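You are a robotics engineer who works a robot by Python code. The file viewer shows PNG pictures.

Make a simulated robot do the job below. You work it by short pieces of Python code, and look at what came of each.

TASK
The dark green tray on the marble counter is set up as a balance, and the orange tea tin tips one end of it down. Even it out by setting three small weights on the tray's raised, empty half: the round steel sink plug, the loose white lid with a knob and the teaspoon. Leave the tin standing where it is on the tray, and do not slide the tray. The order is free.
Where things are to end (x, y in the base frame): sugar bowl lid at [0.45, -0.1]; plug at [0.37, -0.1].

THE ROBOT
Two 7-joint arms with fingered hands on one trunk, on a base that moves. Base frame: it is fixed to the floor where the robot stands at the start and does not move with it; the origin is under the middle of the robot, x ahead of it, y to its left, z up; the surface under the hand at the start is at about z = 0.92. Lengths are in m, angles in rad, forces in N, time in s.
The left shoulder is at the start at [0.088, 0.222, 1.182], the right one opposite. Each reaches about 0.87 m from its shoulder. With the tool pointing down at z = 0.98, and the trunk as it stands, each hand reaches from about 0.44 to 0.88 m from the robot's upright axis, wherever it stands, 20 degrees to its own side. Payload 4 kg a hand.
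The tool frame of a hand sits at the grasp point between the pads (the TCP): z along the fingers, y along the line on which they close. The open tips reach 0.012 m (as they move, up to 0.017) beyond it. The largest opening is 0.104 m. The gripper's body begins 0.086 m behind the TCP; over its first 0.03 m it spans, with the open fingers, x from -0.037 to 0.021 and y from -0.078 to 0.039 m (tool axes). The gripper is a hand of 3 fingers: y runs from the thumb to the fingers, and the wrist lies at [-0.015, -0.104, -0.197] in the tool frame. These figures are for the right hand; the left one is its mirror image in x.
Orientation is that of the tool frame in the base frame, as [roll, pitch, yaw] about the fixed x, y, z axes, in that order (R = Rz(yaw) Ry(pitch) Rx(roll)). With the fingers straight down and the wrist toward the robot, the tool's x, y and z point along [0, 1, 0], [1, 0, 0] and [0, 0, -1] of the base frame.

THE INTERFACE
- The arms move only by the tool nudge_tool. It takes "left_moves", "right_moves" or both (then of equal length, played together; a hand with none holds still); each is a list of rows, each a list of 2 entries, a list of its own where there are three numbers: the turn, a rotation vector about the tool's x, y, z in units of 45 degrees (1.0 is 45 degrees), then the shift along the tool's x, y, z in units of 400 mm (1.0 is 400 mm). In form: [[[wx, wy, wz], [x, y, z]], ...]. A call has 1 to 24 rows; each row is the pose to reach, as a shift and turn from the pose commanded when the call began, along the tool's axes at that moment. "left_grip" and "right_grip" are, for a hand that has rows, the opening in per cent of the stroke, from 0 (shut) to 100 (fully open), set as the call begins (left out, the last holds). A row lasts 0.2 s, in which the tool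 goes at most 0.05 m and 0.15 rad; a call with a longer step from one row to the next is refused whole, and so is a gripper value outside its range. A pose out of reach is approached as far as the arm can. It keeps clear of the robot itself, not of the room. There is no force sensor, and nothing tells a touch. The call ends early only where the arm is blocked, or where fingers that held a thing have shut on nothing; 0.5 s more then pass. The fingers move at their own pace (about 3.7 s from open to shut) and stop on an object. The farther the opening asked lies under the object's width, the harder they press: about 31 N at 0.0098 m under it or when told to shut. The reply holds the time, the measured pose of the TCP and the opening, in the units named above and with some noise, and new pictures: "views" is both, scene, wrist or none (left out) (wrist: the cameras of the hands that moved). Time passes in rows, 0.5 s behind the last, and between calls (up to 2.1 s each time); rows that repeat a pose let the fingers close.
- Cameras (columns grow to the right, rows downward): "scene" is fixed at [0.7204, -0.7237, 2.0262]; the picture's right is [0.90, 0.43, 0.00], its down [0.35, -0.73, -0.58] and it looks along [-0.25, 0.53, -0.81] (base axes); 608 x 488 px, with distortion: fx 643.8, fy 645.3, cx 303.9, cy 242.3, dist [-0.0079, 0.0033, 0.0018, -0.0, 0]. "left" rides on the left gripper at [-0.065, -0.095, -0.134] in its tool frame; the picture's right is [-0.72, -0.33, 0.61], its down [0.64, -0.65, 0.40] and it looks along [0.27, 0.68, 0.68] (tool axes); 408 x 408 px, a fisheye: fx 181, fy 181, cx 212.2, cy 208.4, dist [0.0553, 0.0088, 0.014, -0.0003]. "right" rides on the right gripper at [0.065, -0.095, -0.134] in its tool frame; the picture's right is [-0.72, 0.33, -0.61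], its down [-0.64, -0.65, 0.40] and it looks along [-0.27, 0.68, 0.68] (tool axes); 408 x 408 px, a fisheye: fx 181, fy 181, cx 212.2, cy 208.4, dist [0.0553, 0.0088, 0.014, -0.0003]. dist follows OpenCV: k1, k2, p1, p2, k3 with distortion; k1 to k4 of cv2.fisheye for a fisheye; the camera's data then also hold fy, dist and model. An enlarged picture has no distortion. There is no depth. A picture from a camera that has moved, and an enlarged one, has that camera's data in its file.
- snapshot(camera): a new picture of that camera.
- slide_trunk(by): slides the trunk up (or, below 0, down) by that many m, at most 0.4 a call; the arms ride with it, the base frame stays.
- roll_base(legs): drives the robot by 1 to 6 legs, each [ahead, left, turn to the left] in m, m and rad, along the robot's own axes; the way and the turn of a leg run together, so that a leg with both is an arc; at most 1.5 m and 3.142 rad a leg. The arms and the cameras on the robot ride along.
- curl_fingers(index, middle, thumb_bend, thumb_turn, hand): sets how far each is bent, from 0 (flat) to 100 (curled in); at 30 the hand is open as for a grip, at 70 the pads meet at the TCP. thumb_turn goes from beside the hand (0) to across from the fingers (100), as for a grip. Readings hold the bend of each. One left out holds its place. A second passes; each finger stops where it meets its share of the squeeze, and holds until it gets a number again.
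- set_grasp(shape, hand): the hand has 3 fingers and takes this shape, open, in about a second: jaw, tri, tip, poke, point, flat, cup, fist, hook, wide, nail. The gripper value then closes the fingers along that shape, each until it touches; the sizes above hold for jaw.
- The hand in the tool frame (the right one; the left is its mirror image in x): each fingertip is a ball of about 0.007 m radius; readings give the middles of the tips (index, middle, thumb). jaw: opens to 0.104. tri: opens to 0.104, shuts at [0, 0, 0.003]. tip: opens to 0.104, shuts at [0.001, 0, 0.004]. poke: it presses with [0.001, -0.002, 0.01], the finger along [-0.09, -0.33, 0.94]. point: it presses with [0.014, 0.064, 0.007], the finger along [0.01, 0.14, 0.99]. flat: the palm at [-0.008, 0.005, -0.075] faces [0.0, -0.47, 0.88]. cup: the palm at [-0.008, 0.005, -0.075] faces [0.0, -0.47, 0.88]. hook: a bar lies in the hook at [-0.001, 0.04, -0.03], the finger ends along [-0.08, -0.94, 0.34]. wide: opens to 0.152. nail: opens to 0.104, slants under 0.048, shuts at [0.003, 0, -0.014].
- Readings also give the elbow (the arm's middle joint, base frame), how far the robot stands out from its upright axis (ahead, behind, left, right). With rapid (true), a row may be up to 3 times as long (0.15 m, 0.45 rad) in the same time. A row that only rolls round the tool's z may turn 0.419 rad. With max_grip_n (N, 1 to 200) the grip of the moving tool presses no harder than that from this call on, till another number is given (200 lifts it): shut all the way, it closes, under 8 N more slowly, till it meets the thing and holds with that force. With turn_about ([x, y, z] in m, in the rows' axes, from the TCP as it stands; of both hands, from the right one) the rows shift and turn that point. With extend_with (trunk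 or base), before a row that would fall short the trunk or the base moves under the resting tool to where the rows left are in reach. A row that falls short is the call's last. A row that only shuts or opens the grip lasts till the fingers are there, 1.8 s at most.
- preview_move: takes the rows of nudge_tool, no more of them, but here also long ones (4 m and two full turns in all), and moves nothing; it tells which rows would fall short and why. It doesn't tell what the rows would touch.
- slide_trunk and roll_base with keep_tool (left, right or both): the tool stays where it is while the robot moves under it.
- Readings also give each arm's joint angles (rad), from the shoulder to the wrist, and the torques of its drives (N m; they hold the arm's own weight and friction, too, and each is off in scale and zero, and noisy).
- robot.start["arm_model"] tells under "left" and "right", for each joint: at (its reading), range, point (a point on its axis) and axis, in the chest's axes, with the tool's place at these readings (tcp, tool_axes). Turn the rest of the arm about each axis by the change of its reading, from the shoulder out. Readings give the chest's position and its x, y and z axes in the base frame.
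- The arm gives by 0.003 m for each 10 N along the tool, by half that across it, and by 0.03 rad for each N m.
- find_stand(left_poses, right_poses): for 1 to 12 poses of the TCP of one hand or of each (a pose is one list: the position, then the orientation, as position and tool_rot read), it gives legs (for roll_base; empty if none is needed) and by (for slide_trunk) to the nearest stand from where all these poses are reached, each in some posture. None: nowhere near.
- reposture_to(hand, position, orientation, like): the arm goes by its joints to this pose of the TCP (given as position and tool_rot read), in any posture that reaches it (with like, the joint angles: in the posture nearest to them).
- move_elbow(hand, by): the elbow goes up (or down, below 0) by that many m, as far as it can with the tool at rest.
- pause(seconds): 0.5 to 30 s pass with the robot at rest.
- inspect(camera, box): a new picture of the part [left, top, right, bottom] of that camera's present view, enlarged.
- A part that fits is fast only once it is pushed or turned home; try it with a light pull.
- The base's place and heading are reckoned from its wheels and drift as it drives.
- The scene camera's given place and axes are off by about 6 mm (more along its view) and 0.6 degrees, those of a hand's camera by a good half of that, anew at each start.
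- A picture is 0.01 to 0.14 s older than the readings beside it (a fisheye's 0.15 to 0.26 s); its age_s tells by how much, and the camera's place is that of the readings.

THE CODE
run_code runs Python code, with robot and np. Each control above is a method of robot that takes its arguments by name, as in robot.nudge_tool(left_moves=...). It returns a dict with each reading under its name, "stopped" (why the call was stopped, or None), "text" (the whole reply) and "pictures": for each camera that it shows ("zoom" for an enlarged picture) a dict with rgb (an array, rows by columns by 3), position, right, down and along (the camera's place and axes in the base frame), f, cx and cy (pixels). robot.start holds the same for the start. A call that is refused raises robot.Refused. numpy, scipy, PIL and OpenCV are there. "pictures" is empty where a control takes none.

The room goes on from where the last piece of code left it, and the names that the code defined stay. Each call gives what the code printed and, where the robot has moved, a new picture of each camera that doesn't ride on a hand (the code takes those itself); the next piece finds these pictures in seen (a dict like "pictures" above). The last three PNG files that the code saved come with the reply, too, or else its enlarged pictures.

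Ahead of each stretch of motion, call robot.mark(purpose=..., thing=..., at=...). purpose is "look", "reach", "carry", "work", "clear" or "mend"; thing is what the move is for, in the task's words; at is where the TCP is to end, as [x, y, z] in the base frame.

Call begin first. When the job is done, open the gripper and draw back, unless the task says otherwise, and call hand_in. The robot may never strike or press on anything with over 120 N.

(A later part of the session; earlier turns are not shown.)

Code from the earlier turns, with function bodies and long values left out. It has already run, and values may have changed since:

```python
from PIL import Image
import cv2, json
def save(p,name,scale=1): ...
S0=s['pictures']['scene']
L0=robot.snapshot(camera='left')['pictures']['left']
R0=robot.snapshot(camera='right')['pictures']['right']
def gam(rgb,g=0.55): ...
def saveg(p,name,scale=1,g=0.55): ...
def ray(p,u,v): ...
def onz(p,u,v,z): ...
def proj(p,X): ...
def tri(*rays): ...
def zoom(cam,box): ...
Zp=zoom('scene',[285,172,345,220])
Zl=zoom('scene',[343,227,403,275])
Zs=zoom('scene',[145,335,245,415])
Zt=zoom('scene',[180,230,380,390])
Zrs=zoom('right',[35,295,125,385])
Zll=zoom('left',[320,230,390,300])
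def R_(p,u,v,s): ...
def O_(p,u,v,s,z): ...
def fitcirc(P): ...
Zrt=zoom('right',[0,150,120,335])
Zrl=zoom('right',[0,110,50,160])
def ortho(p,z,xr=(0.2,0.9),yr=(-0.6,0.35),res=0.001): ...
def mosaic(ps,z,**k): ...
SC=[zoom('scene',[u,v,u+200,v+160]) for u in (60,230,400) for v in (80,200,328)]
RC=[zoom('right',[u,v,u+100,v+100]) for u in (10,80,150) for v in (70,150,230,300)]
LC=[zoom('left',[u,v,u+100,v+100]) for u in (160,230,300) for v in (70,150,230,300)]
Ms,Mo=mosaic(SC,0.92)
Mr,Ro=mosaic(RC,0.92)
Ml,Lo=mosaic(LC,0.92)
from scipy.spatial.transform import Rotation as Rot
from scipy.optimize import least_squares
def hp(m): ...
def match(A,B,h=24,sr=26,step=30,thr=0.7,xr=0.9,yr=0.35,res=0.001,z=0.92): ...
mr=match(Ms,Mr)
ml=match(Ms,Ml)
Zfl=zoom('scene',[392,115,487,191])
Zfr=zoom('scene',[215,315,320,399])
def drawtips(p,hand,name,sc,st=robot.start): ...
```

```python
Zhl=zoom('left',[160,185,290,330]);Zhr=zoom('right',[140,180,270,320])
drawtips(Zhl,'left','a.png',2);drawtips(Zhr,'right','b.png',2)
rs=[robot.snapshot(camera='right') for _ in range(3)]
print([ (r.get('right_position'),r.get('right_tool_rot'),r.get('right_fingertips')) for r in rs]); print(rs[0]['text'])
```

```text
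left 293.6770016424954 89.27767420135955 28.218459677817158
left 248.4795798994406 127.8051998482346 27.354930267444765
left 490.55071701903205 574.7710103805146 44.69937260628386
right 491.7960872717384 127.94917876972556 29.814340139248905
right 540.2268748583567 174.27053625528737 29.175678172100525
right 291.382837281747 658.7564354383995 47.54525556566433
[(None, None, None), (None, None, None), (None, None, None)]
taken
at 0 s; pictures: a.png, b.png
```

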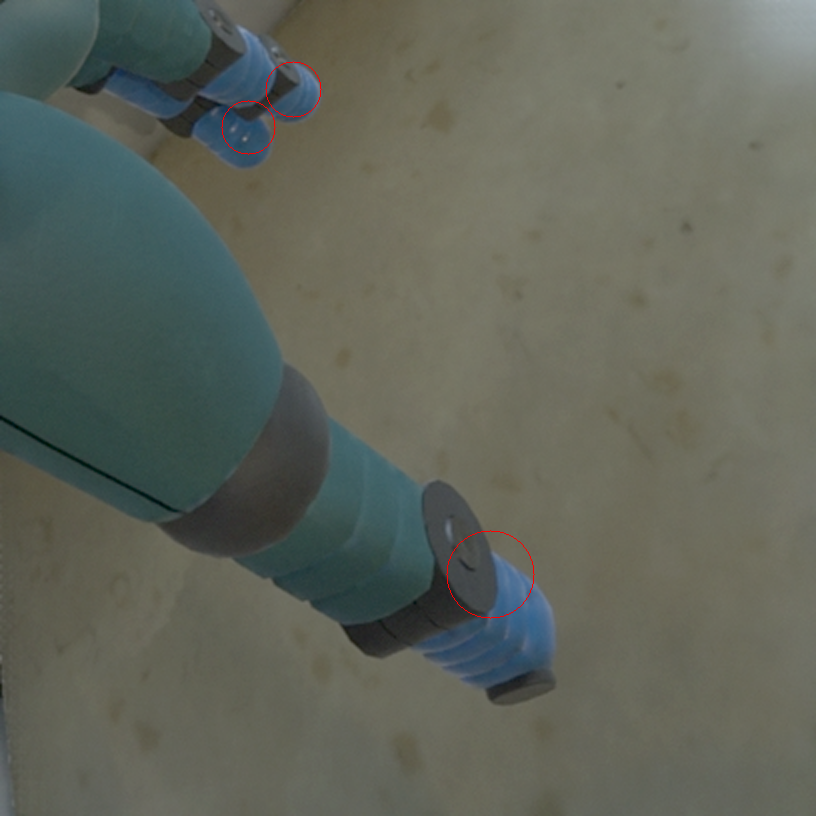

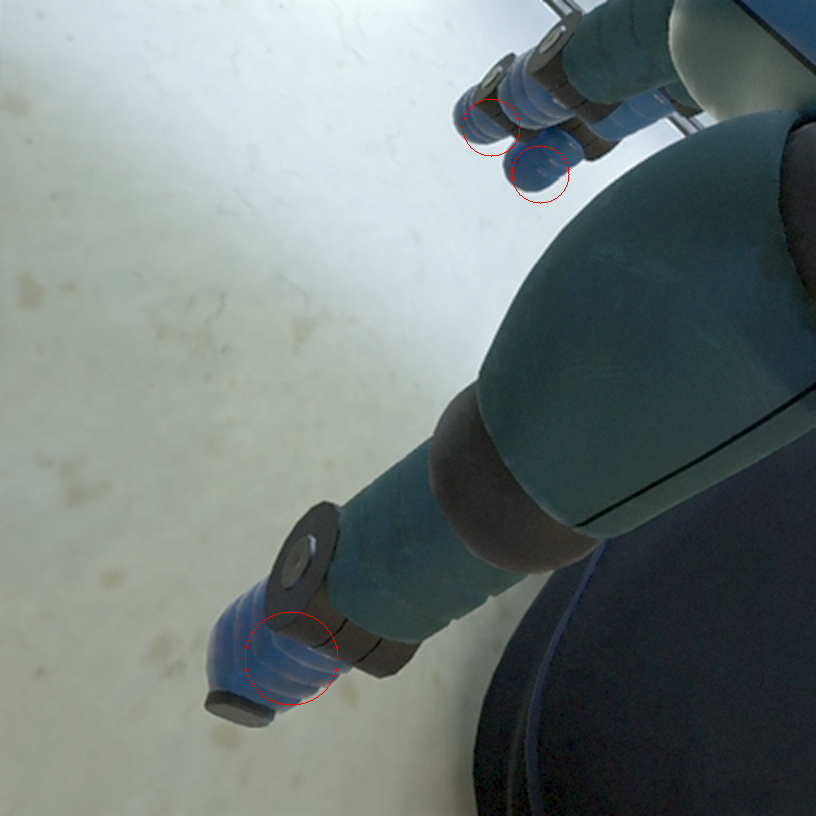

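```python
def Rm_(st,h): return Rot.from_euler('xyz',st[h+'_tool_rot']).as_matrix()
def camR(p): return np.c_[p['right'],p['down'],p['along']]
def corr(p,c):
    q=dict(p);M=camR(p);q['position']=p['position']+M@c[:3];M=M@Rot.from_rotvec(c[3:6]).as_matrix()
    q['right'],q['down'],q['along']=M.T;return q
def cdir(p,X):
    d=(np.atleast_2d(X)-p['position'])@camR(p);return d/np.linalg.norm(d,axis=1)[:,None]
def hit(q,dc,z):
    d=dc@camR(q).T;return q['position']+d*((z-q['position'][2])/d[:,2])[:,None]
def pdir(p,u,v,s): return R_(p,u,v,s)[1]@camR(p)
nom=np.array([[0.006,0.0585,0.003],[-0.011,0.059,0.004],[0,-0.06,0.002]])
tipobs=[('s','left',0,pdir(Zfl,686,542,1.5)),('s','left',2,pdir(Zfl,130,333,1.5)),('s','right',2,pdir(Zfr,120,252,1.5)),('s','right',1,pdir(Zfr,728,591,1.5)),
 ('l','left',0,pdir(Zhl,293,93,2)),('l','left',1,pdir(Zhl,245,139,2)),('l','left',2,pdir(Zhl,506,636,2)),
 ('r','right',0,pdir(Zhr,483,114,2)),('r','right',1,pdir(Zhr,532,162,2)),('r','right',2,pdir(Zhr,257,657,2))]
D=dict(sr=cdir(S0,mr[:,:3]),r=cdir(R0,mr[:,3:]),sl=cdir(S0,ml[:,:3]),l=cdir(L0,ml[:,3:]))
def res(x,parts=False):
    C=dict(s=corr(S0,x[:6]),l=corr(L0,x[6:12]),r=corr(R0,x[12:18]));z=x[18]
    a=(hit(C['s'],D['sr'],z)-hit(C['r'],D['r'],z))[:,:2];b=(hit(C['s'],D['sl'],z)-hit(C['l'],D['l'],z))[:,:2]
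    t=[]
    for c,h,i,d in tipobs:
        v=(nom[i]+(x[19:22] if i==2 else 0))*([-1,1,1] if h=='left' else [1,1,1])
        X=np.array(robot.start[h+'_position'])+Rm_(robot.start,h)@v-C[c]['position'];dd=camR(C[c])@d
        t.append(X-dd*(X@dd))
    t=np.array(t)
    if parts: return a,b,t
    pri=np.r_[x[:3]/[.004,.004,.008],x[3:6]/.007,x[6:9]/.003,x[9:12]/.006,x[12:15]/.003,x[15:18]/.006,(z-.92)/.005,x[19:22]/.002]
    return np.r_[(a*wa[:,None]).ravel()/.001,(b*wb[:,None]).ravel()/.001,t.ravel()/.0012,pri]
wa=np.ones(len(mr));wb=np.ones(len(ml));x0=np.zeros(22);x0[18]=.92
sol=least_squares(res,x0,loss='soft_l1',x_scale=.005)
a,b,t=res(sol.x,True);wa=(np.linalg.norm(a,axis=1)<.0015)*1.;wb=(np.linalg.norm(b,axis=1)<.0015)*1.
sol=least_squares(res,sol.x,x_scale=.005);a,b,t=res(sol.x,True)
print(sol.x,np.sqrt(np.diag(np.linalg.inv(sol.jac.T@sol.jac))),a[wa>0].std(0),b[wb>0].std(0),wa.sum(),wb.sum(),t,sep='\n')
CAL=dict(scene=sol.x[:6],left=sol.x[6:12],right=sol.x[12:18]);ZC=sol.x[18]
cs=lambda p:corr(p,CAL['scene']);cl=lambda p:corr(p,CAL['left']);cr=lambda p:corr(p,CAL['right'])
print('lid knob',tri(R_(cs(Zl),474,265,1.5),R_(cl(Zll),343,336,2),R_(cr(Zrl),129,648,2)))
print('spoon end',tri(R_(cs(Zs),786,418,1.5),R_(cr(Zrs),673,54,2)))
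print('spoon neck',tri(R_(cs(Zs),335,308,1.5),R_(cr(Zrs),523,335,2)))
print('spoon tip',tri(R_(cs(Zs),116,282,1.5),R_(cr(Zrs),400,537,2)))
RC2=[zoom('right',[0,v,90,v+90]) for v in (140,190,240,290)]
Zlp=zoom('left',[330,338,400,408]);saveg(Zlp,'c.png',2)
k=dict(xr=(0.22,0.6),yr=(-0.42,0.18),res=0.0005)
Image.fromarray(gam(mosaic([cs(p) for p in SC],ZC,**k)[0],.42)).save('a.png');Image.fromarray(gam(mosaic([cr(p) for p in RC2],ZC,**k)[0],.42)).save('b.png')
```

```text
[-0.0007  0.003  -0.0048  0.0016  0.0056 -0.003  -0.0003  0.0003  0.0081
  0.0112  0.0045  0.0007  0.0029  0.0014  0.0011 -0.0041 -0.0016 -0.0079
  0.9202 -0.0001 -0.0009  0.0004]
[0.0015 0.0015 0.0022 0.0011 0.0013 0.0013 0.0007 0.0007 0.0009 0.0014
 0.0012 0.0011 0.0007 0.0006 0.0009 0.0011 0.001  0.001  0.0011 0.0008
 0.0008 0.0012]
[0.0003 0.0003]
[0.0004 0.0004]
212.0
128.0
[[ 0.0009 -0.0001 -0.0004]
 [-0.0009 -0.     -0.    ]
 [-0.     -0.0002 -0.0002]
 [ 0.0003 -0.0006 -0.0004]
 [ 0.0002  0.0004  0.0004]
 [ 0.0002  0.0002  0.0003]
 [ 0.0008 -0.0001  0.0001]
 [-0.0005 -0.     -0.0006]
 [-0.0004  0.0003 -0.0006]
 [ 0.0004  0.0001  0.0001]]
lid knob (array([0.5301, 0.0353, 0.952 ]), [np.float64(0.00035811008215335635), np.float64(0.0005285592758305234), np.float64(0.0002435037349392234)])
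spoon end (array([ 0.4013, -0.3427,  0.9229]), [np.float64(0.0003338790019381298), np.float64(0.0003338790019380138)])
spoon neck (array([ 0.3112, -0.3652,  0.9352]), [np.float64(7.52177337243139e-05), np.float64(7.5217733724194e-05)])
spoon tip (array([ 0.2617, -0.3746,  0.9209]), [np.float64(0.0007575935124847429), np.float64(0.0007575935124847461)])
at 0 s; pictures: c.png, a.png, b.png
```

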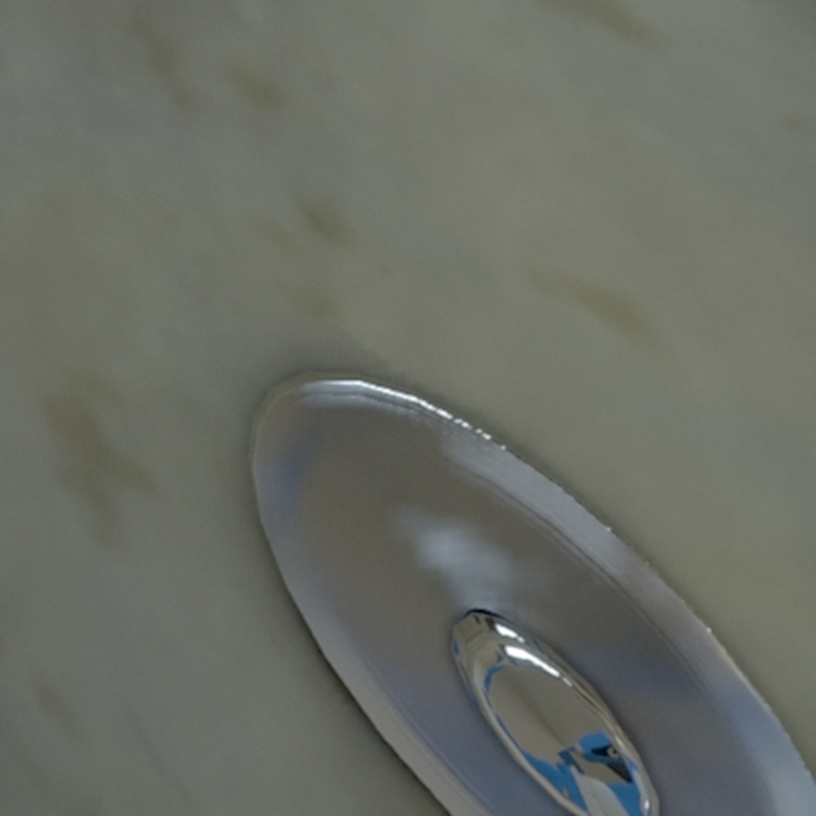

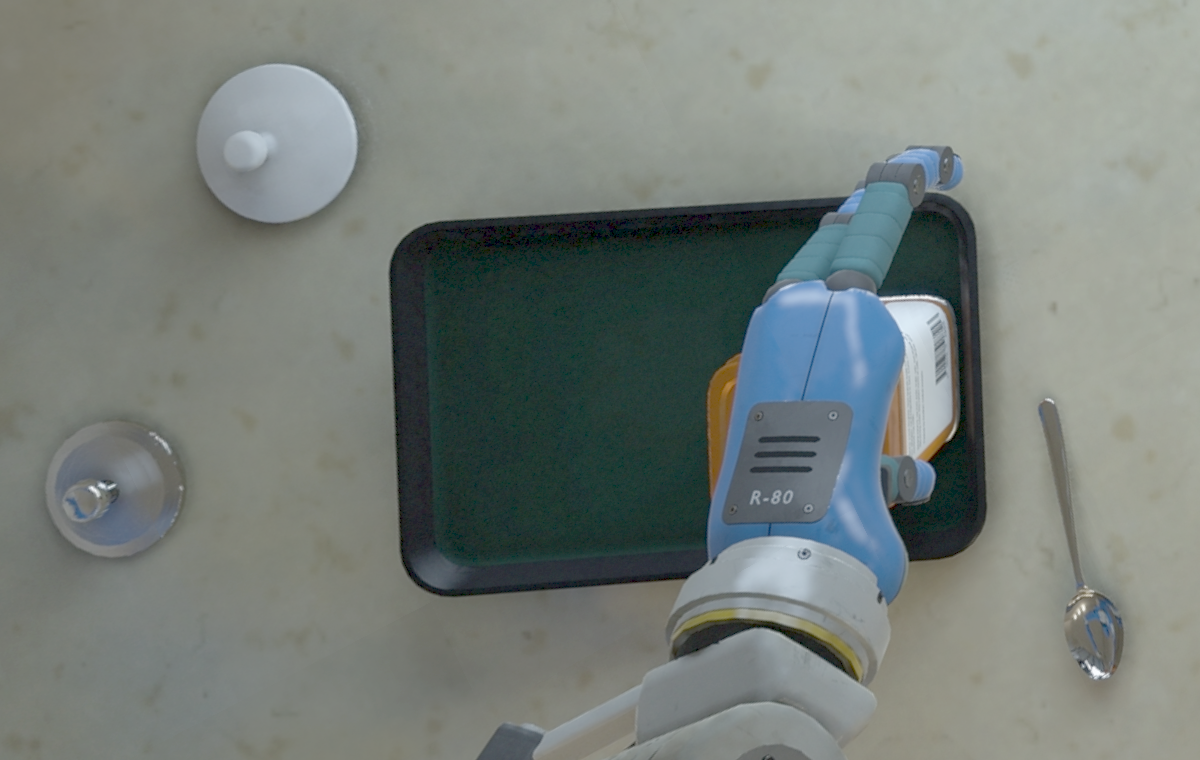

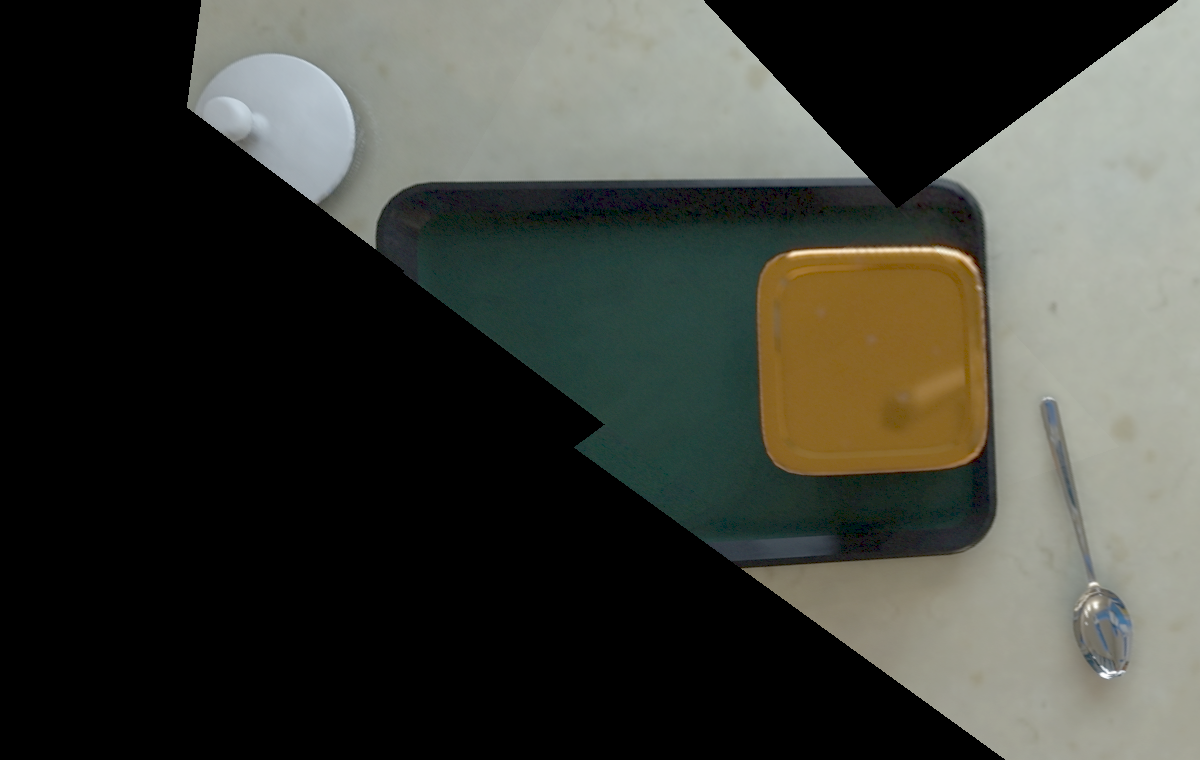

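```python
print('plug knob top',tri(R_(cs(Zp),453,280,1.5),R_(cl(Zlp),559,738,2)))
for z in (0.922,0.924,0.926): print(z,fitcirc([O_(cs(Zp),u,v,1.5,z) for u,v in [(222,375),(450,198),(682,375),(450,556)]]),fitcirc([O_(cl(Zlp),u,v,2,z) for u,v in [(252,455),(320,373),(490,435),(610,529),(710,630),(320,652),(430,795)]]))
for z in (0.926,0.928,0.93): print(z,fitcirc([O_(cs(Zl),u,v,1.5,z) for u,v in [(174,350),(445,128),(745,380),(475,600),(260,186),(660,204),(260,524),(680,528)]]),fitcirc([O_(cl(Zll),u,v,2,z) for u,v in [(113,315),(295,176),(615,415),(430,556),(200,194),(520,256),(220,486),(570,510)]]))
def rings(p,c,rz,name,sc=1.5):
    im=cv2.resize(gam(p['rgb']),None,fx=sc,fy=sc,interpolation=cv2.INTER_CUBIC);a=np.linspace(0,2*np.pi,60)
    for (r,z),col in zip(rz,[(255,0,0),(0,255,0),(255,255,0),(255,0,255),(0,255,255),(255,128,0)]):
        uv=(proj(p,np.c_[c[0]+r*np.cos(a),c[1]+r*np.sin(a),a*0+z])+.5)*sc
        cv2.polylines(im,[uv.astype(np.int32)],True,col,1)
    Image.fromarray(im).save(name)
rings(cs(Zp),(0.3570,0.1193),[(0.034,0.924),(0.0102,0.943),(0.0102,0.939),(0.0055,0.928)],'a.png')
rings(cs(Zl),(0.5298,0.0357),[(0.0395,0.928),(0.01,0.951),(0.005,0.938)],'b.png')
rings(cr(Zrl),(0.5298,0.0357),[(0.0395,0.928),(0.01,0.951),(0.005,0.938)],'c.png',2)
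d=np.radians
RP=[[0.326,-0.361,0.932,np.pi,0,d(193.6-360)],[0.326,-0.361,1.08,np.pi,0,d(193.6-360)],[0.40,-0.153,1.08,np.pi,0,d(182-360)],[0.40,-0.153,0.952,np.pi,0,d(182-360)]]
print(robot.find_stand(right_poses=RP))
for yaw in (60,45,30,10):
    LP=[[0.53,0.035,0.95,np.pi,0,d(yaw)],[0.357,0.119,0.94,np.pi,0,d(yaw)],[0.45,-0.1,0.97,np.pi,0,d(yaw)],[0.37,-0.1,0.96,np.pi,0,d(yaw)],[0.357,0.119,1.03,np.pi,0,d(yaw)]]
    print(yaw,robot.find_stand(left_poses=LP),robot.find_stand(left_poses=LP,right_poses=RP))
```

```text
plug knob top (array([0.3572, 0.1197, 0.9457]), [np.float64(9.059064339376661e-05), np.float64(9.059064339383089e-05)])
0.922 (array([0.3568, 0.1216]), np.float64(0.034043019103793135), np.float64(0.00019699316857390125)) (array([0.3561, 0.1202]), np.float64(0.03441102470480851), np.float64(0.00032675582916303237))
0.924 (array([0.3575, 0.1201]), np.float64(0.033981478261225946), np.float64(0.0001966370566339678)) (array([0.3569, 0.1199]), np.float64(0.034207823663897845), np.float64(0.0003248262985785808))
0.926 (array([0.3581, 0.1185]), np.float64(0.033919937418658716), np.float64(0.00019628094469407637)) (array([0.3578, 0.1197]), np.float64(0.03400462262298589), np.float64(0.00032289676799412417))
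0.926 (array([0.53  , 0.0377]), np.float64(0.03963659301582738), np.float64(0.00023619062374228406)) (array([0.5302, 0.035 ]), np.float64(0.03954988630777281), np.float64(0.0001304613824707027))
0.928 (array([0.5304, 0.0363]), np.float64(0.03956468046184224), np.float64(0.00023576210378918713)) (array([0.53  , 0.0353]), np.float64(0.039313548497030316), np.float64(0.0001296817858549445))
0.93 (array([0.5307, 0.0349]), np.float64(0.03949276790786187), np.float64(0.00023533358383610048)) (array([0.5298, 0.0355]), np.float64(0.03907721068629122), np.float64(0.00012890218923919405))
{'stopped': None, 'text': 'legs: []\nby: 0.0', 'legs': [], 'by': 0.0, 'pictures': {}}
60 {'stopped': None, 'text': 'legs: [[-0.075, 0.0, 0.0]]\nby: 0.0', 'legs': [[-0.075, 0.0, 0.0]], 'by': 0.0, 'pictures': {}} {'stopped': None, 'text': 'legs: [[-0.075, 0.0, 0.0]]\nby: 0.0', 'legs': [[-0.075, 0.0, 0.0]], 'by': 0.0, 'pictures': {}}
45 {'stopped': None, 'text': 'legs: [[-0.075, 0.0, 0.0]]\nby: 0.0', 'legs': [[-0.075, 0.0, 0.0]], 'by': 0.0, 'pictures': {}} {'stopped': None, 'text': 'legs: [[-0.075, 0.0, 0.0]]\nby: 0.0', 'legs': [[-0.075, 0.0, 0.0]], 'by': 0.0, 'pictures': {}}
30 {'stopped': None, 'text': 'legs: []\nby: -0.1', 'legs': [], 'by': -0.1, 'pictures': {}} {'stopped': None, 'text': 'legs: []\nby: -0.1', 'legs': [], 'by': -0.1, 'pictures': {}}
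10 {'stopped': None, 'text': 'legs: []\nby: 0.0', 'legs': [], 'by': 0.0, 'pictures': {}} {'stopped': None, 'text': 'legs: []\nby: 0.0', 'legs': [], 'by': 0.0, 'pictures': {}}
at 0 s; pictures: scene, a.png, b.png, c.png
```

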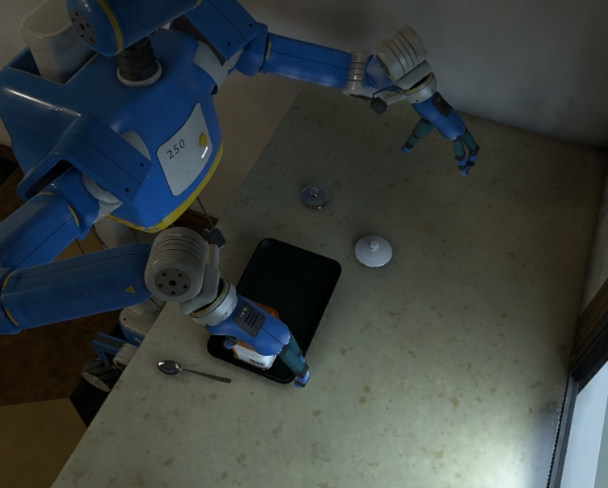

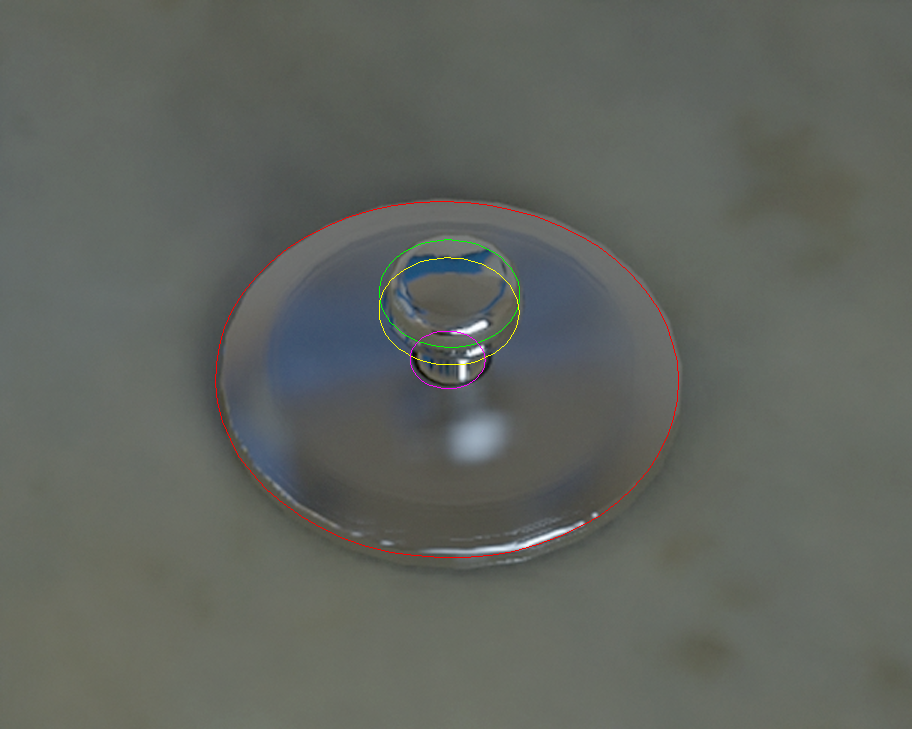

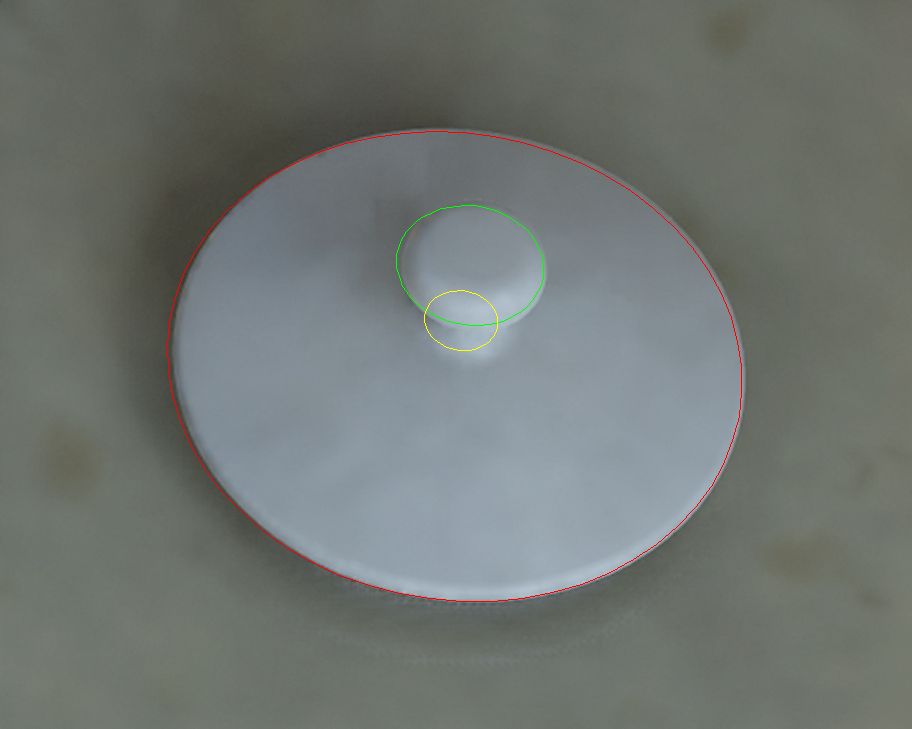

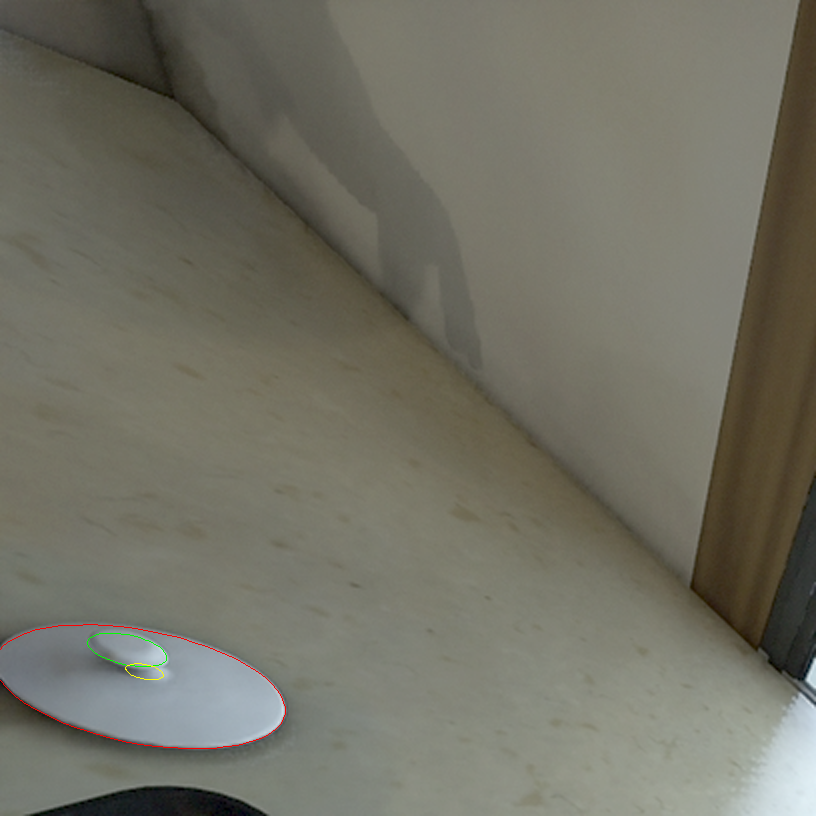

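```python
from scipy.spatial.transform import Slerp
from scipy.interpolate import PchipInterpolator
def ori(yaw,tilt=0,tdir=0):
    # fingers down, yaw in degrees; tilt about a horizontal base axis at heading tdir (positive about +x leans the top toward -y)
    ax=np.array([np.cos(d(tdir)),np.sin(d(tdir)),0])
    return Rot.from_rotvec(ax*d(tilt))*Rot.from_euler('xyz',[np.pi,0,d(yaw)])
CMD={h:[np.array(robot.start[h+'_position']),Rot.from_euler('xyz',robot.start[h+'_tool_rot'])] for h in ('left','right')}
def rows_of(h,poses):
    p0,r0=CMD[h]
    return [[((r0.inv()*r).as_rotvec()/(np.pi/4)).tolist(),(r0.inv().apply(np.array(p)-p0)/0.4).tolist()] for p,r in poses]
def path(h,wps,step=0.035,astep=0.11,start=None,nmin=2):
    W=[start or CMD[h]]+[[np.array(p,float),r] for p,r in wps]
    c=np.r_[0,np.cumsum([max(np.linalg.norm(b[0]-a[0])/step,(a[1].inv()*b[1]).magnitude()/astep,1e-3) for a,b in zip(W,W[1:])])]
    P=PchipInterpolator(c,np.array([w[0] for w in W]));S=Slerp(c,Rot.concatenate([w[1] for w in W]))
    n=max(nmin,int(np.ceil(c[-1]*1.15)))
    while True:
        u=np.arange(n+1)/n; s=np.clip((0.5*u+0.5*(3*u**2-2*u**3))*c[-1],0,c[-1]);pp=P(s);rr=S(s)
        if np.linalg.norm(np.diff(pp,axis=0),axis=1).max()<0.048 and (rr[:-1].inv()*rr[1:]).magnitude().max()<0.145: break
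        n+=1
    return [(pp[i],rr[i]) for i in range(1,n+1)]
LAST=robot.start
def show(r,h):
    print(h,'t',r['t'],'stopped',r['stopped'],'pos',r[h+'_position'],'err mm',(np.array(r[h+'_position'])-CMD[h][0])*1000,'rot err',(Rot.from_euler('xyz',r[h+'_tool_rot'])*CMD[h][1].inv()).as_rotvec(),'w',r[h+'_gripper_width'],'tips',r[h+'_fingertips'],'bend',r[h+'_bend'],'q',r[h+'_joint angles'],'tq',r[h+'_joint torques'],'elbow',r[h+'_elbow'],'chest',r['chest position'])
def go(h,poses,grip=None,**k):
    global LAST
    a={h+'_moves':rows_of(h,poses)}
    if grip is not None: a[h+'_grip']=grip
    r=robot.nudge_tool(**a,**k);CMD[h]=[np.array(poses[-1][0]),poses[-1][1]];LAST=r;show(r,h);return r
def prev(h,poses): 
    r=robot.preview_move(**{h+'_moves':rows_of(h,poses)});print(r['text']);return r
r=prev('right',[([0.38,-0.40,1.09],ori(165)),([0.326,-0.361,0.98],ori(193.6)),([0.326,-0.361,0.93],ori(193.6)),([0.326,-0.361,1.08],ori(193.6)),([0.395,-0.153,1.08],ori(182)),([0.395,-0.153,0.952],ori(182,-5)),([0.395,-0.153,1.09],ori(182)),([0.45,-0.42,1.13],ori(170))])
for y1,y2,y3 in ((45,20,15),(20,10,5),(0,0,-10)):
    print(y1,y2,y3)
    r=prev('left',[([0.53,0.035,1.0],ori(y1)),([0.53,0.035,0.95],ori(y1)),([0.53,0.035,1.02],ori(y1)),([0.45,-0.1,1.02],ori(y2)),([0.45,-0.1,0.975],ori(y2,6)),([0.45,-0.1,1.03],ori(y2)),([0.357,0.12,1.0],ori(y2)),([0.357,0.12,0.94],ori(y2)),([0.357,0.12,1.01],ori(y2)),([0.37,-0.1,1.01],ori(y3)),([0.37,-0.1,0.96],ori(y3,6)),([0.37,-0.1,1.04],ori(y3))])
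```

```text
every row is in reach
right fingertips at the last pose, as now bent (base frame): [[0.453, -0.359, 1.129], [0.47, -0.361, 1.128], [0.439, -0.476, 1.131]]
45 20 15
every row is in reach
left fingertips at the last pose, as now bent (base frame): [[0.377, -0.156, 1.039], [0.394, -0.153, 1.038], [0.353, -0.042, 1.039]]
20 10 5
every row is in reach
left fingertips at the last pose, as now bent (base frame): [[0.367, -0.157, 1.039], [0.384, -0.157, 1.038], [0.363, -0.04, 1.039]]
0 0 -10
every row is in reach
left fingertips at the last pose, as now bent (base frame): [[0.352, -0.155, 1.039], [0.369, -0.159, 1.038], [0.379, -0.041, 1.039]]
at 0 s; pictures: scene
```

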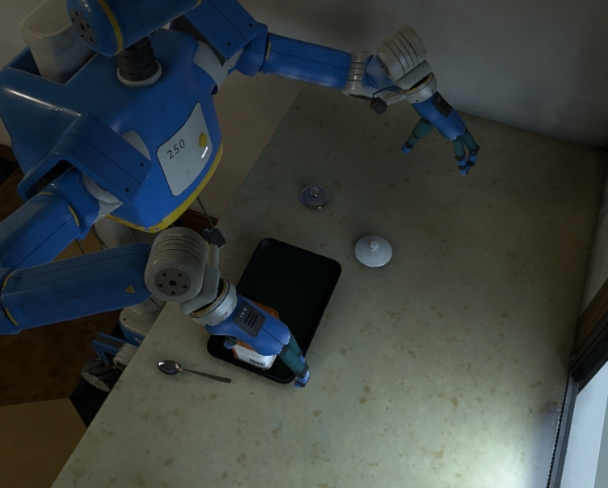

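```python
for uv in [(216,320),(225,292),(250,370),(300,388),(330,325),(282,260)]: print(uv,onz(cr(R0),*uv,0.92),onz(cr(R0),*uv,1.02))
for uv in [(305,85),(450,110),(603,148)]: print('wall',onz(cs(S0),*uv,0.92))
k=dict(xr=(0.25,0.42),yr=(-0.40,-0.32),res=0.0002)
ims=[]
for z in (0.924,0.929):
    ims+=[ortho(cs(Zs),z,**k)[0],ortho(cr(Zrs),z,**k)[0]]
Image.fromarray(gam(np.hstack(ims))).save('a.png')
```

```text
(216, 320) [ 0.5049 -0.6166  0.92  ] [ 0.4798 -0.5392  1.02  ]
(225, 292) [ 0.5858 -0.6145  0.92  ] [ 0.5398 -0.5376  1.02  ]
(250, 370) [ 0.413  -0.7955  0.92  ] [ 0.4116 -0.6718  1.02  ]
(300, 388) [ 0.389  -1.1255  0.92  ] [ 0.3938 -0.9165  1.02  ]
(330, 325) [ 0.7302 -1.4137  0.92  ] [ 0.6469 -1.1303  1.02  ]
(282, 260) [ 0.8413 -0.851   0.92  ] [ 0.7293 -0.713   1.02  ]
wall [0.1777 0.4527 0.92  ]
wall [0.5446 0.5249 0.92  ]
wall [0.9153 0.5577 0.92  ]
at 0 s; pictures: a.png
```

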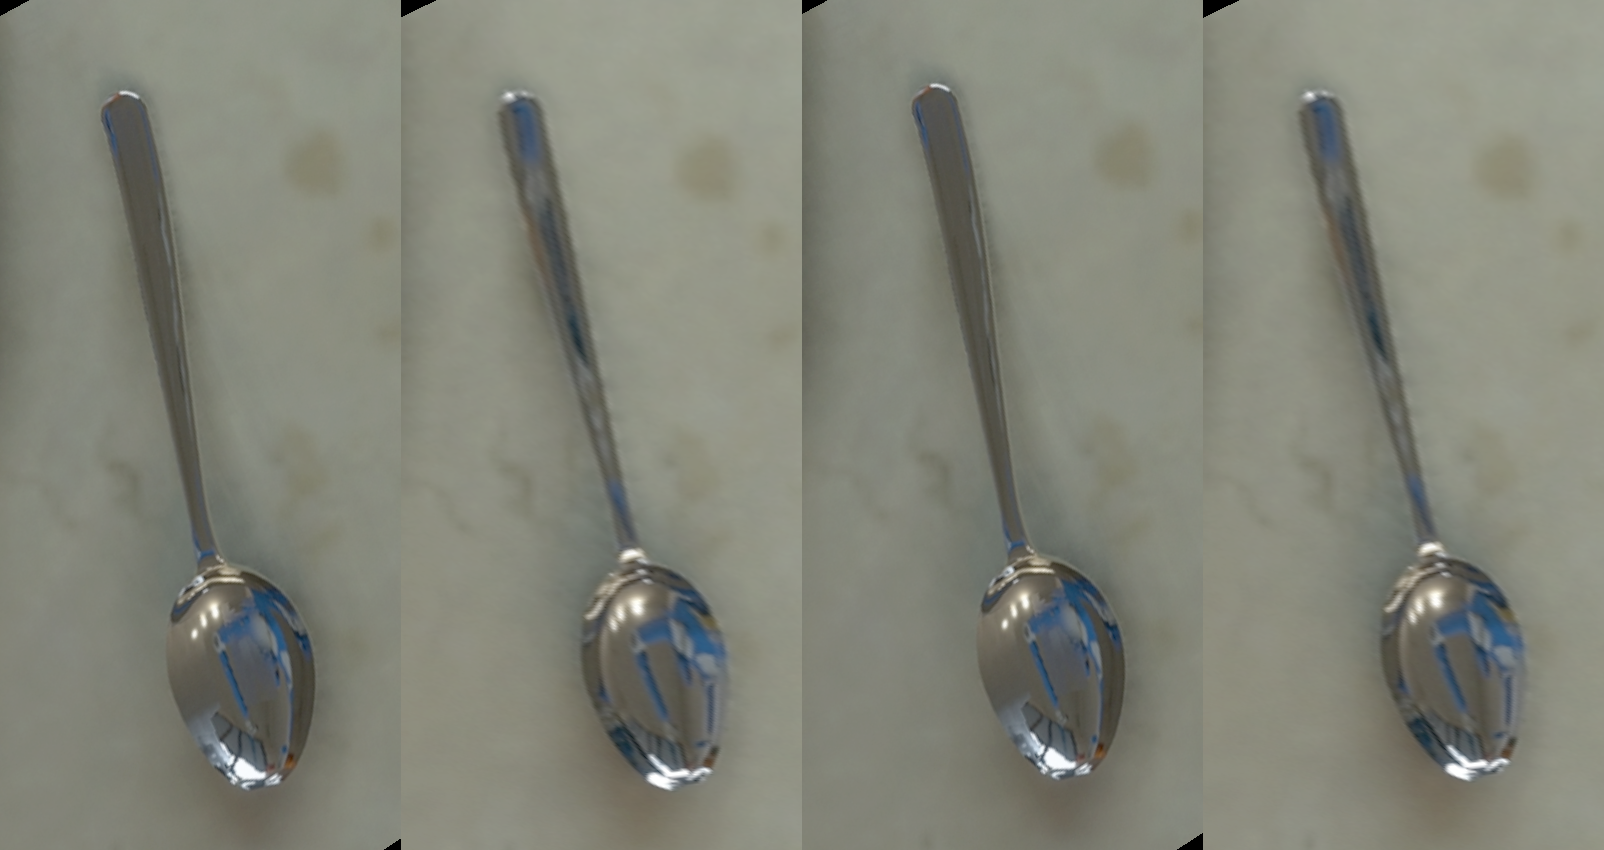

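```python
Zw=zoom('scene',[150,0,608,300]);saveg(Zw,'a.png',1.6,0.45)
Image.fromarray(gam(np.hstack([ortho(cs(S0),ZC,xr=(0.0,1.0),yr=(0.1,0.8))[0],ortho(cl(L0),ZC,xr=(0.0,1.0),yr=(0.1,0.8))[0]]),.45)).save('b.png')
AM=robot.start['arm_model']
def fk(h,q,st=None):
    st=st or LAST;m=AM[h];Rr=np.eye(3);t=np.zeros(3);pts=[]
    for i in range(7):
        a=np.array(m['axis'][i]);a/=np.linalg.norm(a);p=np.array(m['point'][i]);pts.append(Rr@p+t)
        Ri=Rot.from_rotvec(a*(q[i]-m['at'][i])).as_matrix();t=t+Rr@(p-Ri@p);Rr=Rr@Ri
    C=np.array(st['chest axes']).T;c=np.array(st['chest position'])
    return C@(Rr@np.array(m['tcp'])+t)+c,C@Rr@np.array(m['tool_axes']).T,np.array(pts)@C.T+c
def ik(h,p,r,q0):
    rg=np.array(AM[h]['range']);q0=np.clip(q0,rg[:,0]+1e-3,rg[:,1]-1e-3)
    def f(q):
        P,Rr,_=fk(h,q);return np.r_[(P-p)*3,(Rot.from_matrix(Rr)*r.inv()).as_rotvec(),(q-q0)*0.003]
    s=least_squares(f,q0,bounds=(rg[:,0],rg[:,1]),max_nfev=40);return s.x,np.linalg.norm(s.fun[:6])
rng=np.random.default_rng(0)
for h,p,y in (('left',[0.357,0.12,0.94],20),('left',[0.357,0.12,0.94],-20),('right',[0.357,0.12,0.94],180),('right',[0.331,-0.36,0.93],193)):
    E=[]
    for i in range(14):
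        q,e=ik(h,np.array(p),ori(y),np.array(AM[h]['at'])+rng.normal(0,.6,7)*(i>0))
        if e<2e-3:E.append(np.r_[fk(h,q)[2][3],q])
    print(h,p,y);print(np.array(E).round(2))
r=prev('right',[([0.326,-0.361,1.08],ori(193.6)),([0.395,-0.153,1.08],ori(182)),([0.357,0.12,1.02],ori(185)),([0.357,0.12,0.94],ori(185)),([0.357,0.12,1.01],ori(185)),([0.37,-0.1,1.01],ori(182)),([0.37,-0.1,0.96],ori(182,6))])
```

```text
left [0.357, 0.12, 0.94] 20
[[ 0.18  0.42  0.93  0.25  0.68 -0.19  2.49  1.2  -1.67 -0.17]
 [ 0.18  0.44  0.96  0.27  0.78 -0.23  2.49  1.23 -1.57 -0.14]
 [ 0.18  0.44  0.95  0.27  0.77 -0.22  2.49  1.23 -1.58 -0.14]
 [ 0.17  0.34  0.89  0.21  0.4  -0.08  2.49  1.07 -1.92 -0.29]
 [ 0.19  0.48  1.01  0.34  0.99 -0.35  2.5   1.3  -1.36 -0.07]
 [ 0.18  0.45  0.97  0.28  0.82 -0.25  2.49  1.25 -1.53 -0.12]
 [ 0.21  0.52  1.14  0.66  1.37 -0.76  2.51  1.39 -0.94  0.04]
 [ 0.21  0.52  1.14  0.66  1.36 -0.75  2.51  1.39 -0.94  0.04]
 [ 0.2   0.51  1.1   0.54  1.28 -0.61  2.51  1.37 -1.05  0.01]
 [ 0.19  0.47  0.99  0.31  0.92 -0.3   2.49  1.28 -1.43 -0.09]
 [ 0.18  0.45  0.97  0.28  0.84 -0.26  2.49  1.25 -1.51 -0.12]
 [ 0.17  0.32  0.88  0.2   0.3  -0.05  2.49  1.02 -2.01 -0.35]
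 [ 0.19  0.49  1.04  0.39  1.09 -0.42  2.5   1.33 -1.26 -0.04]
 [ 0.21  0.52  1.14  0.66  1.36 -0.75  2.51  1.39 -0.94  0.04]]
left [0.357, 0.12, 0.94] -20
[[ 0.22  0.37  0.92  0.38  0.52 -0.18  2.25  1.49 -1.96 -0.76]
 [ 0.23  0.42  0.97  0.44  0.75 -0.31  2.25  1.61 -1.73 -0.75]
 [ 0.22  0.36  0.92  0.38  0.47 -0.16  2.25  1.47 -2.01 -0.76]
 [ 0.22  0.37  0.93  0.38  0.53 -0.18  2.25  1.5  -1.95 -0.76]
 [ 0.23  0.4   0.94  0.41  0.63 -0.24  2.25  1.55 -1.85 -0.75]
 [ 0.23  0.39  0.94  0.4   0.59 -0.22  2.25  1.53 -1.89 -0.75]
 [ 0.22  0.36  0.92  0.38  0.47 -0.16  2.25  1.47 -2.01 -0.76]
 [ 0.22  0.36  0.92  0.38  0.47 -0.16  2.25  1.47 -2.01 -0.76]
 [ 0.22  0.36  0.92  0.38  0.47 -0.16  2.25  1.47 -2.01 -0.76]
 [ 0.23  0.44  0.99  0.47  0.83 -0.37  2.25  1.65 -1.63 -0.76]
 [ 0.22  0.36  0.92  0.38  0.47 -0.16  2.25  1.47 -2.01 -0.76]
 [ 0.24  0.46  1.02  0.53  0.95 -0.47  2.26  1.71 -1.51 -0.77]
 [ 0.22  0.36  0.92  0.38  0.47 -0.16  2.25  1.47 -2.01 -0.76]]
right [0.357, 0.12, 0.94] 180
[[ 0.38 -0.3   1.08  1.14  0.52 -1.11  2.1   1.22 -1.14  0.14]
 [ 0.39 -0.3   1.12  1.25  0.58 -1.22  2.1   1.26 -1.01  0.19]
 [ 0.4  -0.3   1.14  1.34  0.6  -1.29  2.1   1.29 -0.93  0.22]
 [ 0.3  -0.23  0.94  0.7   0.16 -0.73  2.08  0.94 -1.65 -0.14]
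 [ 0.35 -0.27  1.    0.89  0.35 -0.89  2.09  1.09 -1.42  0.01]
 [ 0.38 -0.3   1.06  1.06  0.48 -1.04  2.09  1.19 -1.22  0.1 ]
 [ 0.4  -0.3   1.19  1.48  0.63 -1.43  2.1   1.33 -0.79  0.27]
 [ 0.4  -0.3   1.16  1.37  0.61 -1.33  2.1   1.3  -0.89  0.23]
 [ 0.34 -0.27  0.99  0.87  0.34 -0.87  2.09  1.07 -1.45 -0.01]
 [ 0.36 -0.29  1.03  0.98  0.43 -0.97  2.09  1.14 -1.31  0.06]
 [ 0.37 -0.29  1.05  1.05  0.47 -1.03  2.09  1.18 -1.24  0.1 ]]
right [0.331, -0.36, 0.93] 193
[[ 0.1  -0.53  1.28  0.5   1.96 -0.91  2.09  2.47 -1.1  -1.81]
 [ 0.09 -0.53  1.27  1.74  1.96 -2.16  2.09  2.36 -1.12 -1.78]
 [ 0.06 -0.52  1.05 -0.16  1.17  0.27  2.05  1.92 -1.74 -1.35]
 [ 0.09 -0.53  1.28  0.6   1.96 -1.01  2.09  2.46 -1.1  -1.81]
 [ 0.06 -0.53  1.08 -0.2   1.26  0.25  2.05  1.97 -1.65 -1.38]
 [ 0.09 -0.53  1.28  0.86  1.95 -1.27  2.1   2.44 -1.1  -1.8 ]
 [ 0.4  -0.14  1.18  1.64 -0.02  2.07  2.09 -1.73 -2.01  2.67]
 [ 0.09 -0.53  1.28  0.99  1.95 -1.4   2.1   2.43 -1.1  -1.8 ]
 [ 0.1  -0.52  1.28  0.12  1.97 -0.54  2.07  2.51 -1.09 -1.83]
 [ 0.07 -0.55  1.18 -0.34  1.61  0.16  2.04  2.2  -1.34 -1.56]
 [ 0.1  -0.53  1.28  0.27  1.96 -0.68  2.07  2.49 -1.09 -1.82]
 [ 0.06 -0.54  1.1  -0.22  1.32  0.23  2.04  2.   -1.6  -1.41]
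 [ 0.09 -0.53  1.28  0.51  1.96 -0.92  2.09  2.47 -1.1  -1.81]]
every row is in reach
right fingertips at the last pose, as now bent (base frame): [[0.362, -0.04, 0.965], [0.379, -0.038, 0.964], [0.372, -0.156, 0.954]]
at 0 s; pictures: scene, a.png, b.png
```

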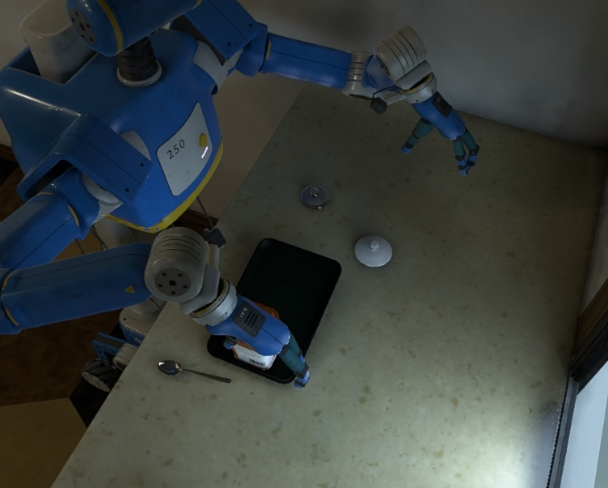

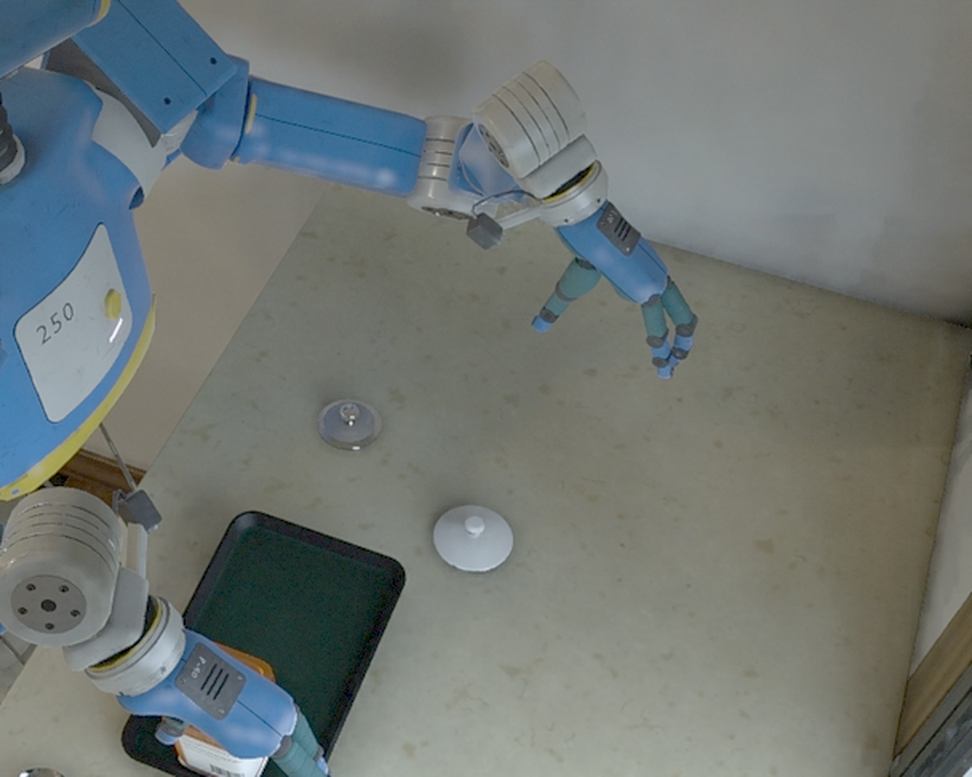

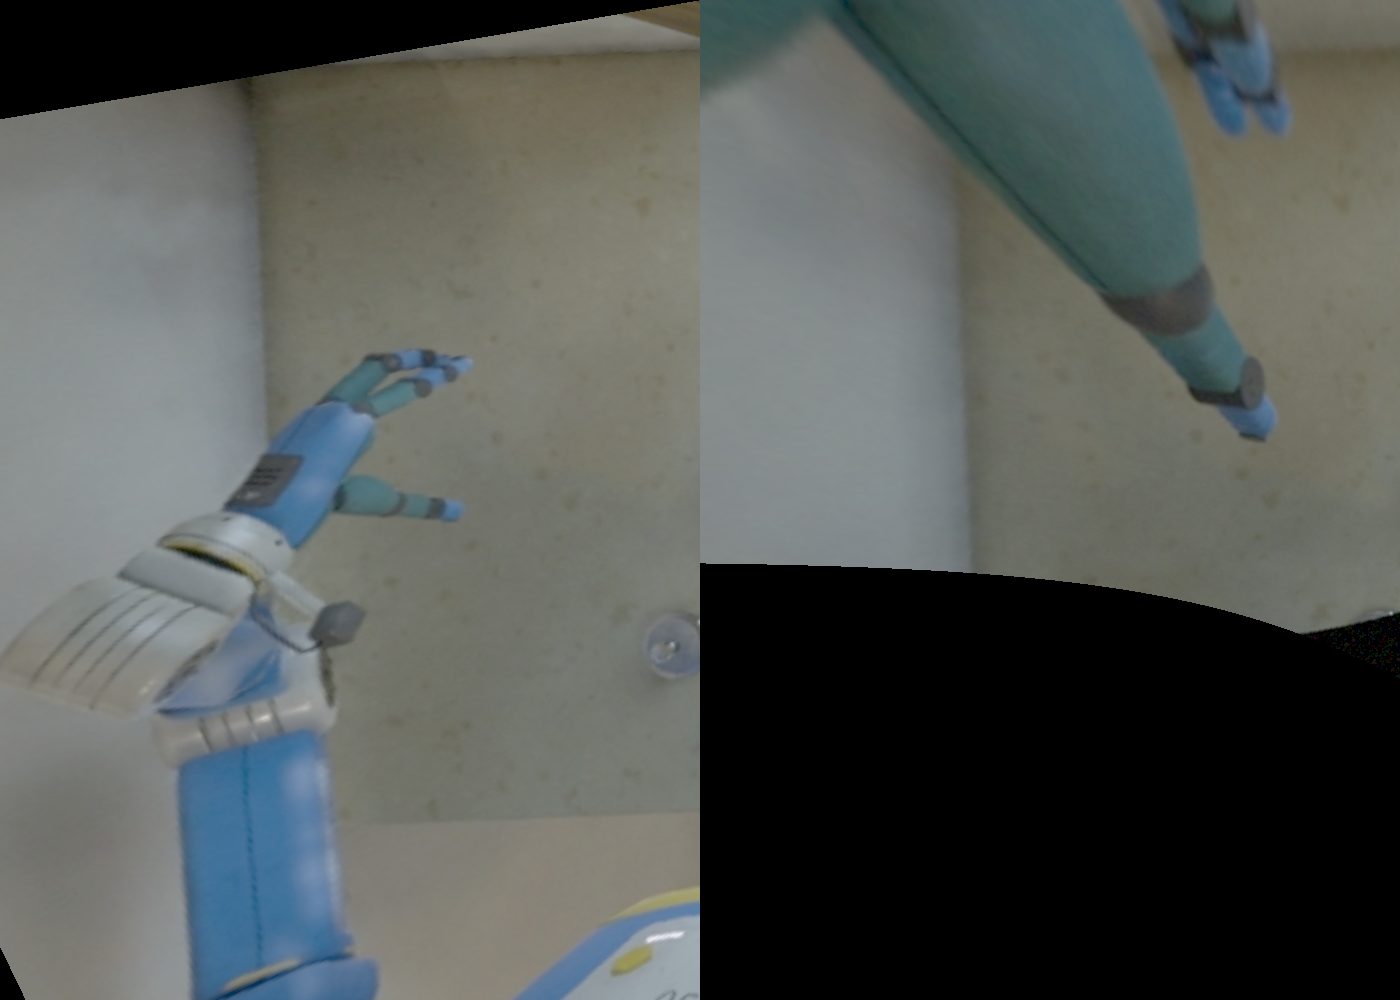

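```python
SP=np.array([0.331,-0.360,0.935])
robot.mark(purpose='reach',thing='teaspoon',at=SP.tolist())
P=path('right',[([0.385,-0.385,1.10],ori(160)),([0.333,-0.362,1.01],ori(190)),([0.331,-0.360,0.962],ori(193))]);print(len(P))
r=go('right',P,grip=22)
def tipsW(r,h): return np.array(r[h+'_position'])+np.array(r[h+'_fingertips'])@Rm_(r,h).T
print(tipsW(r,'right'))
def zat(cam,X,half,ref=None):
    f={'scene':cs,'left':cl,'right':cr}[cam]
    ref=f(robot.snapshot(camera=cam)['pictures'][cam]);u,v=proj(ref,np.array(X))[0];H,W=ref['rgb'].shape[:2];hv=half*H/W
    u=np.clip(u,half,W-half);v=np.clip(v,hv,H-hv)
    return f(zoom(cam,[int(u-half),int(v-hv),int(u+half),int(v+hv)]))
A=zat('right',[0.331,-0.36,0.94],60);B=zat('scene',[0.36,-0.30,0.96],90)
drawtips(A,'right','a.png',2,r);drawtips(B,'right','b.png',1.5,r)
```

```text
20
right t 5.2 stopped None pos [0.33, -0.3567, 0.9651] err mm [-1.   3.3  3.1] rot err [ 0.0006  0.0001 -0.0013] w 0.0218 tips [[0.0063, 0.0179, 0.0034], [-0.0112, 0.0179, 0.0045], [-0.0005, -0.0188, 0.0038]] bend [62.0, 61.0, 62.0, 100.0] q [0.848, 2.012, -1.173, 2.122, 2.491, -1.162, -1.765] tq [6.42, 8.59, 5.95, -0.23, 0.62, -0.21, 0.19] elbow [0.081, -0.5227, 1.2927] chest [0.0033, -0.0013, 1.1702]
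[[ 0.3199 -0.3407  0.9617]
 [ 0.3369 -0.3367  0.9606]
 [ 0.3347 -0.3749  0.9613]]
right 526.4880470023552 216.22664437109398 40.706875910944895
right 594.3623303061049 279.82288129235883 39.52793960123447
right 470.40773998395997 418.6811142788413 46.48890848690661
right 303.04062820535586 415.9894978129655 19.517624623691326
right 350.16751521452267 426.92865491830514 19.537569382934485
right 289.06570140127735 513.0600754543698 19.883321273737383
at 5 s; pictures: scene, a.png, b.png
```

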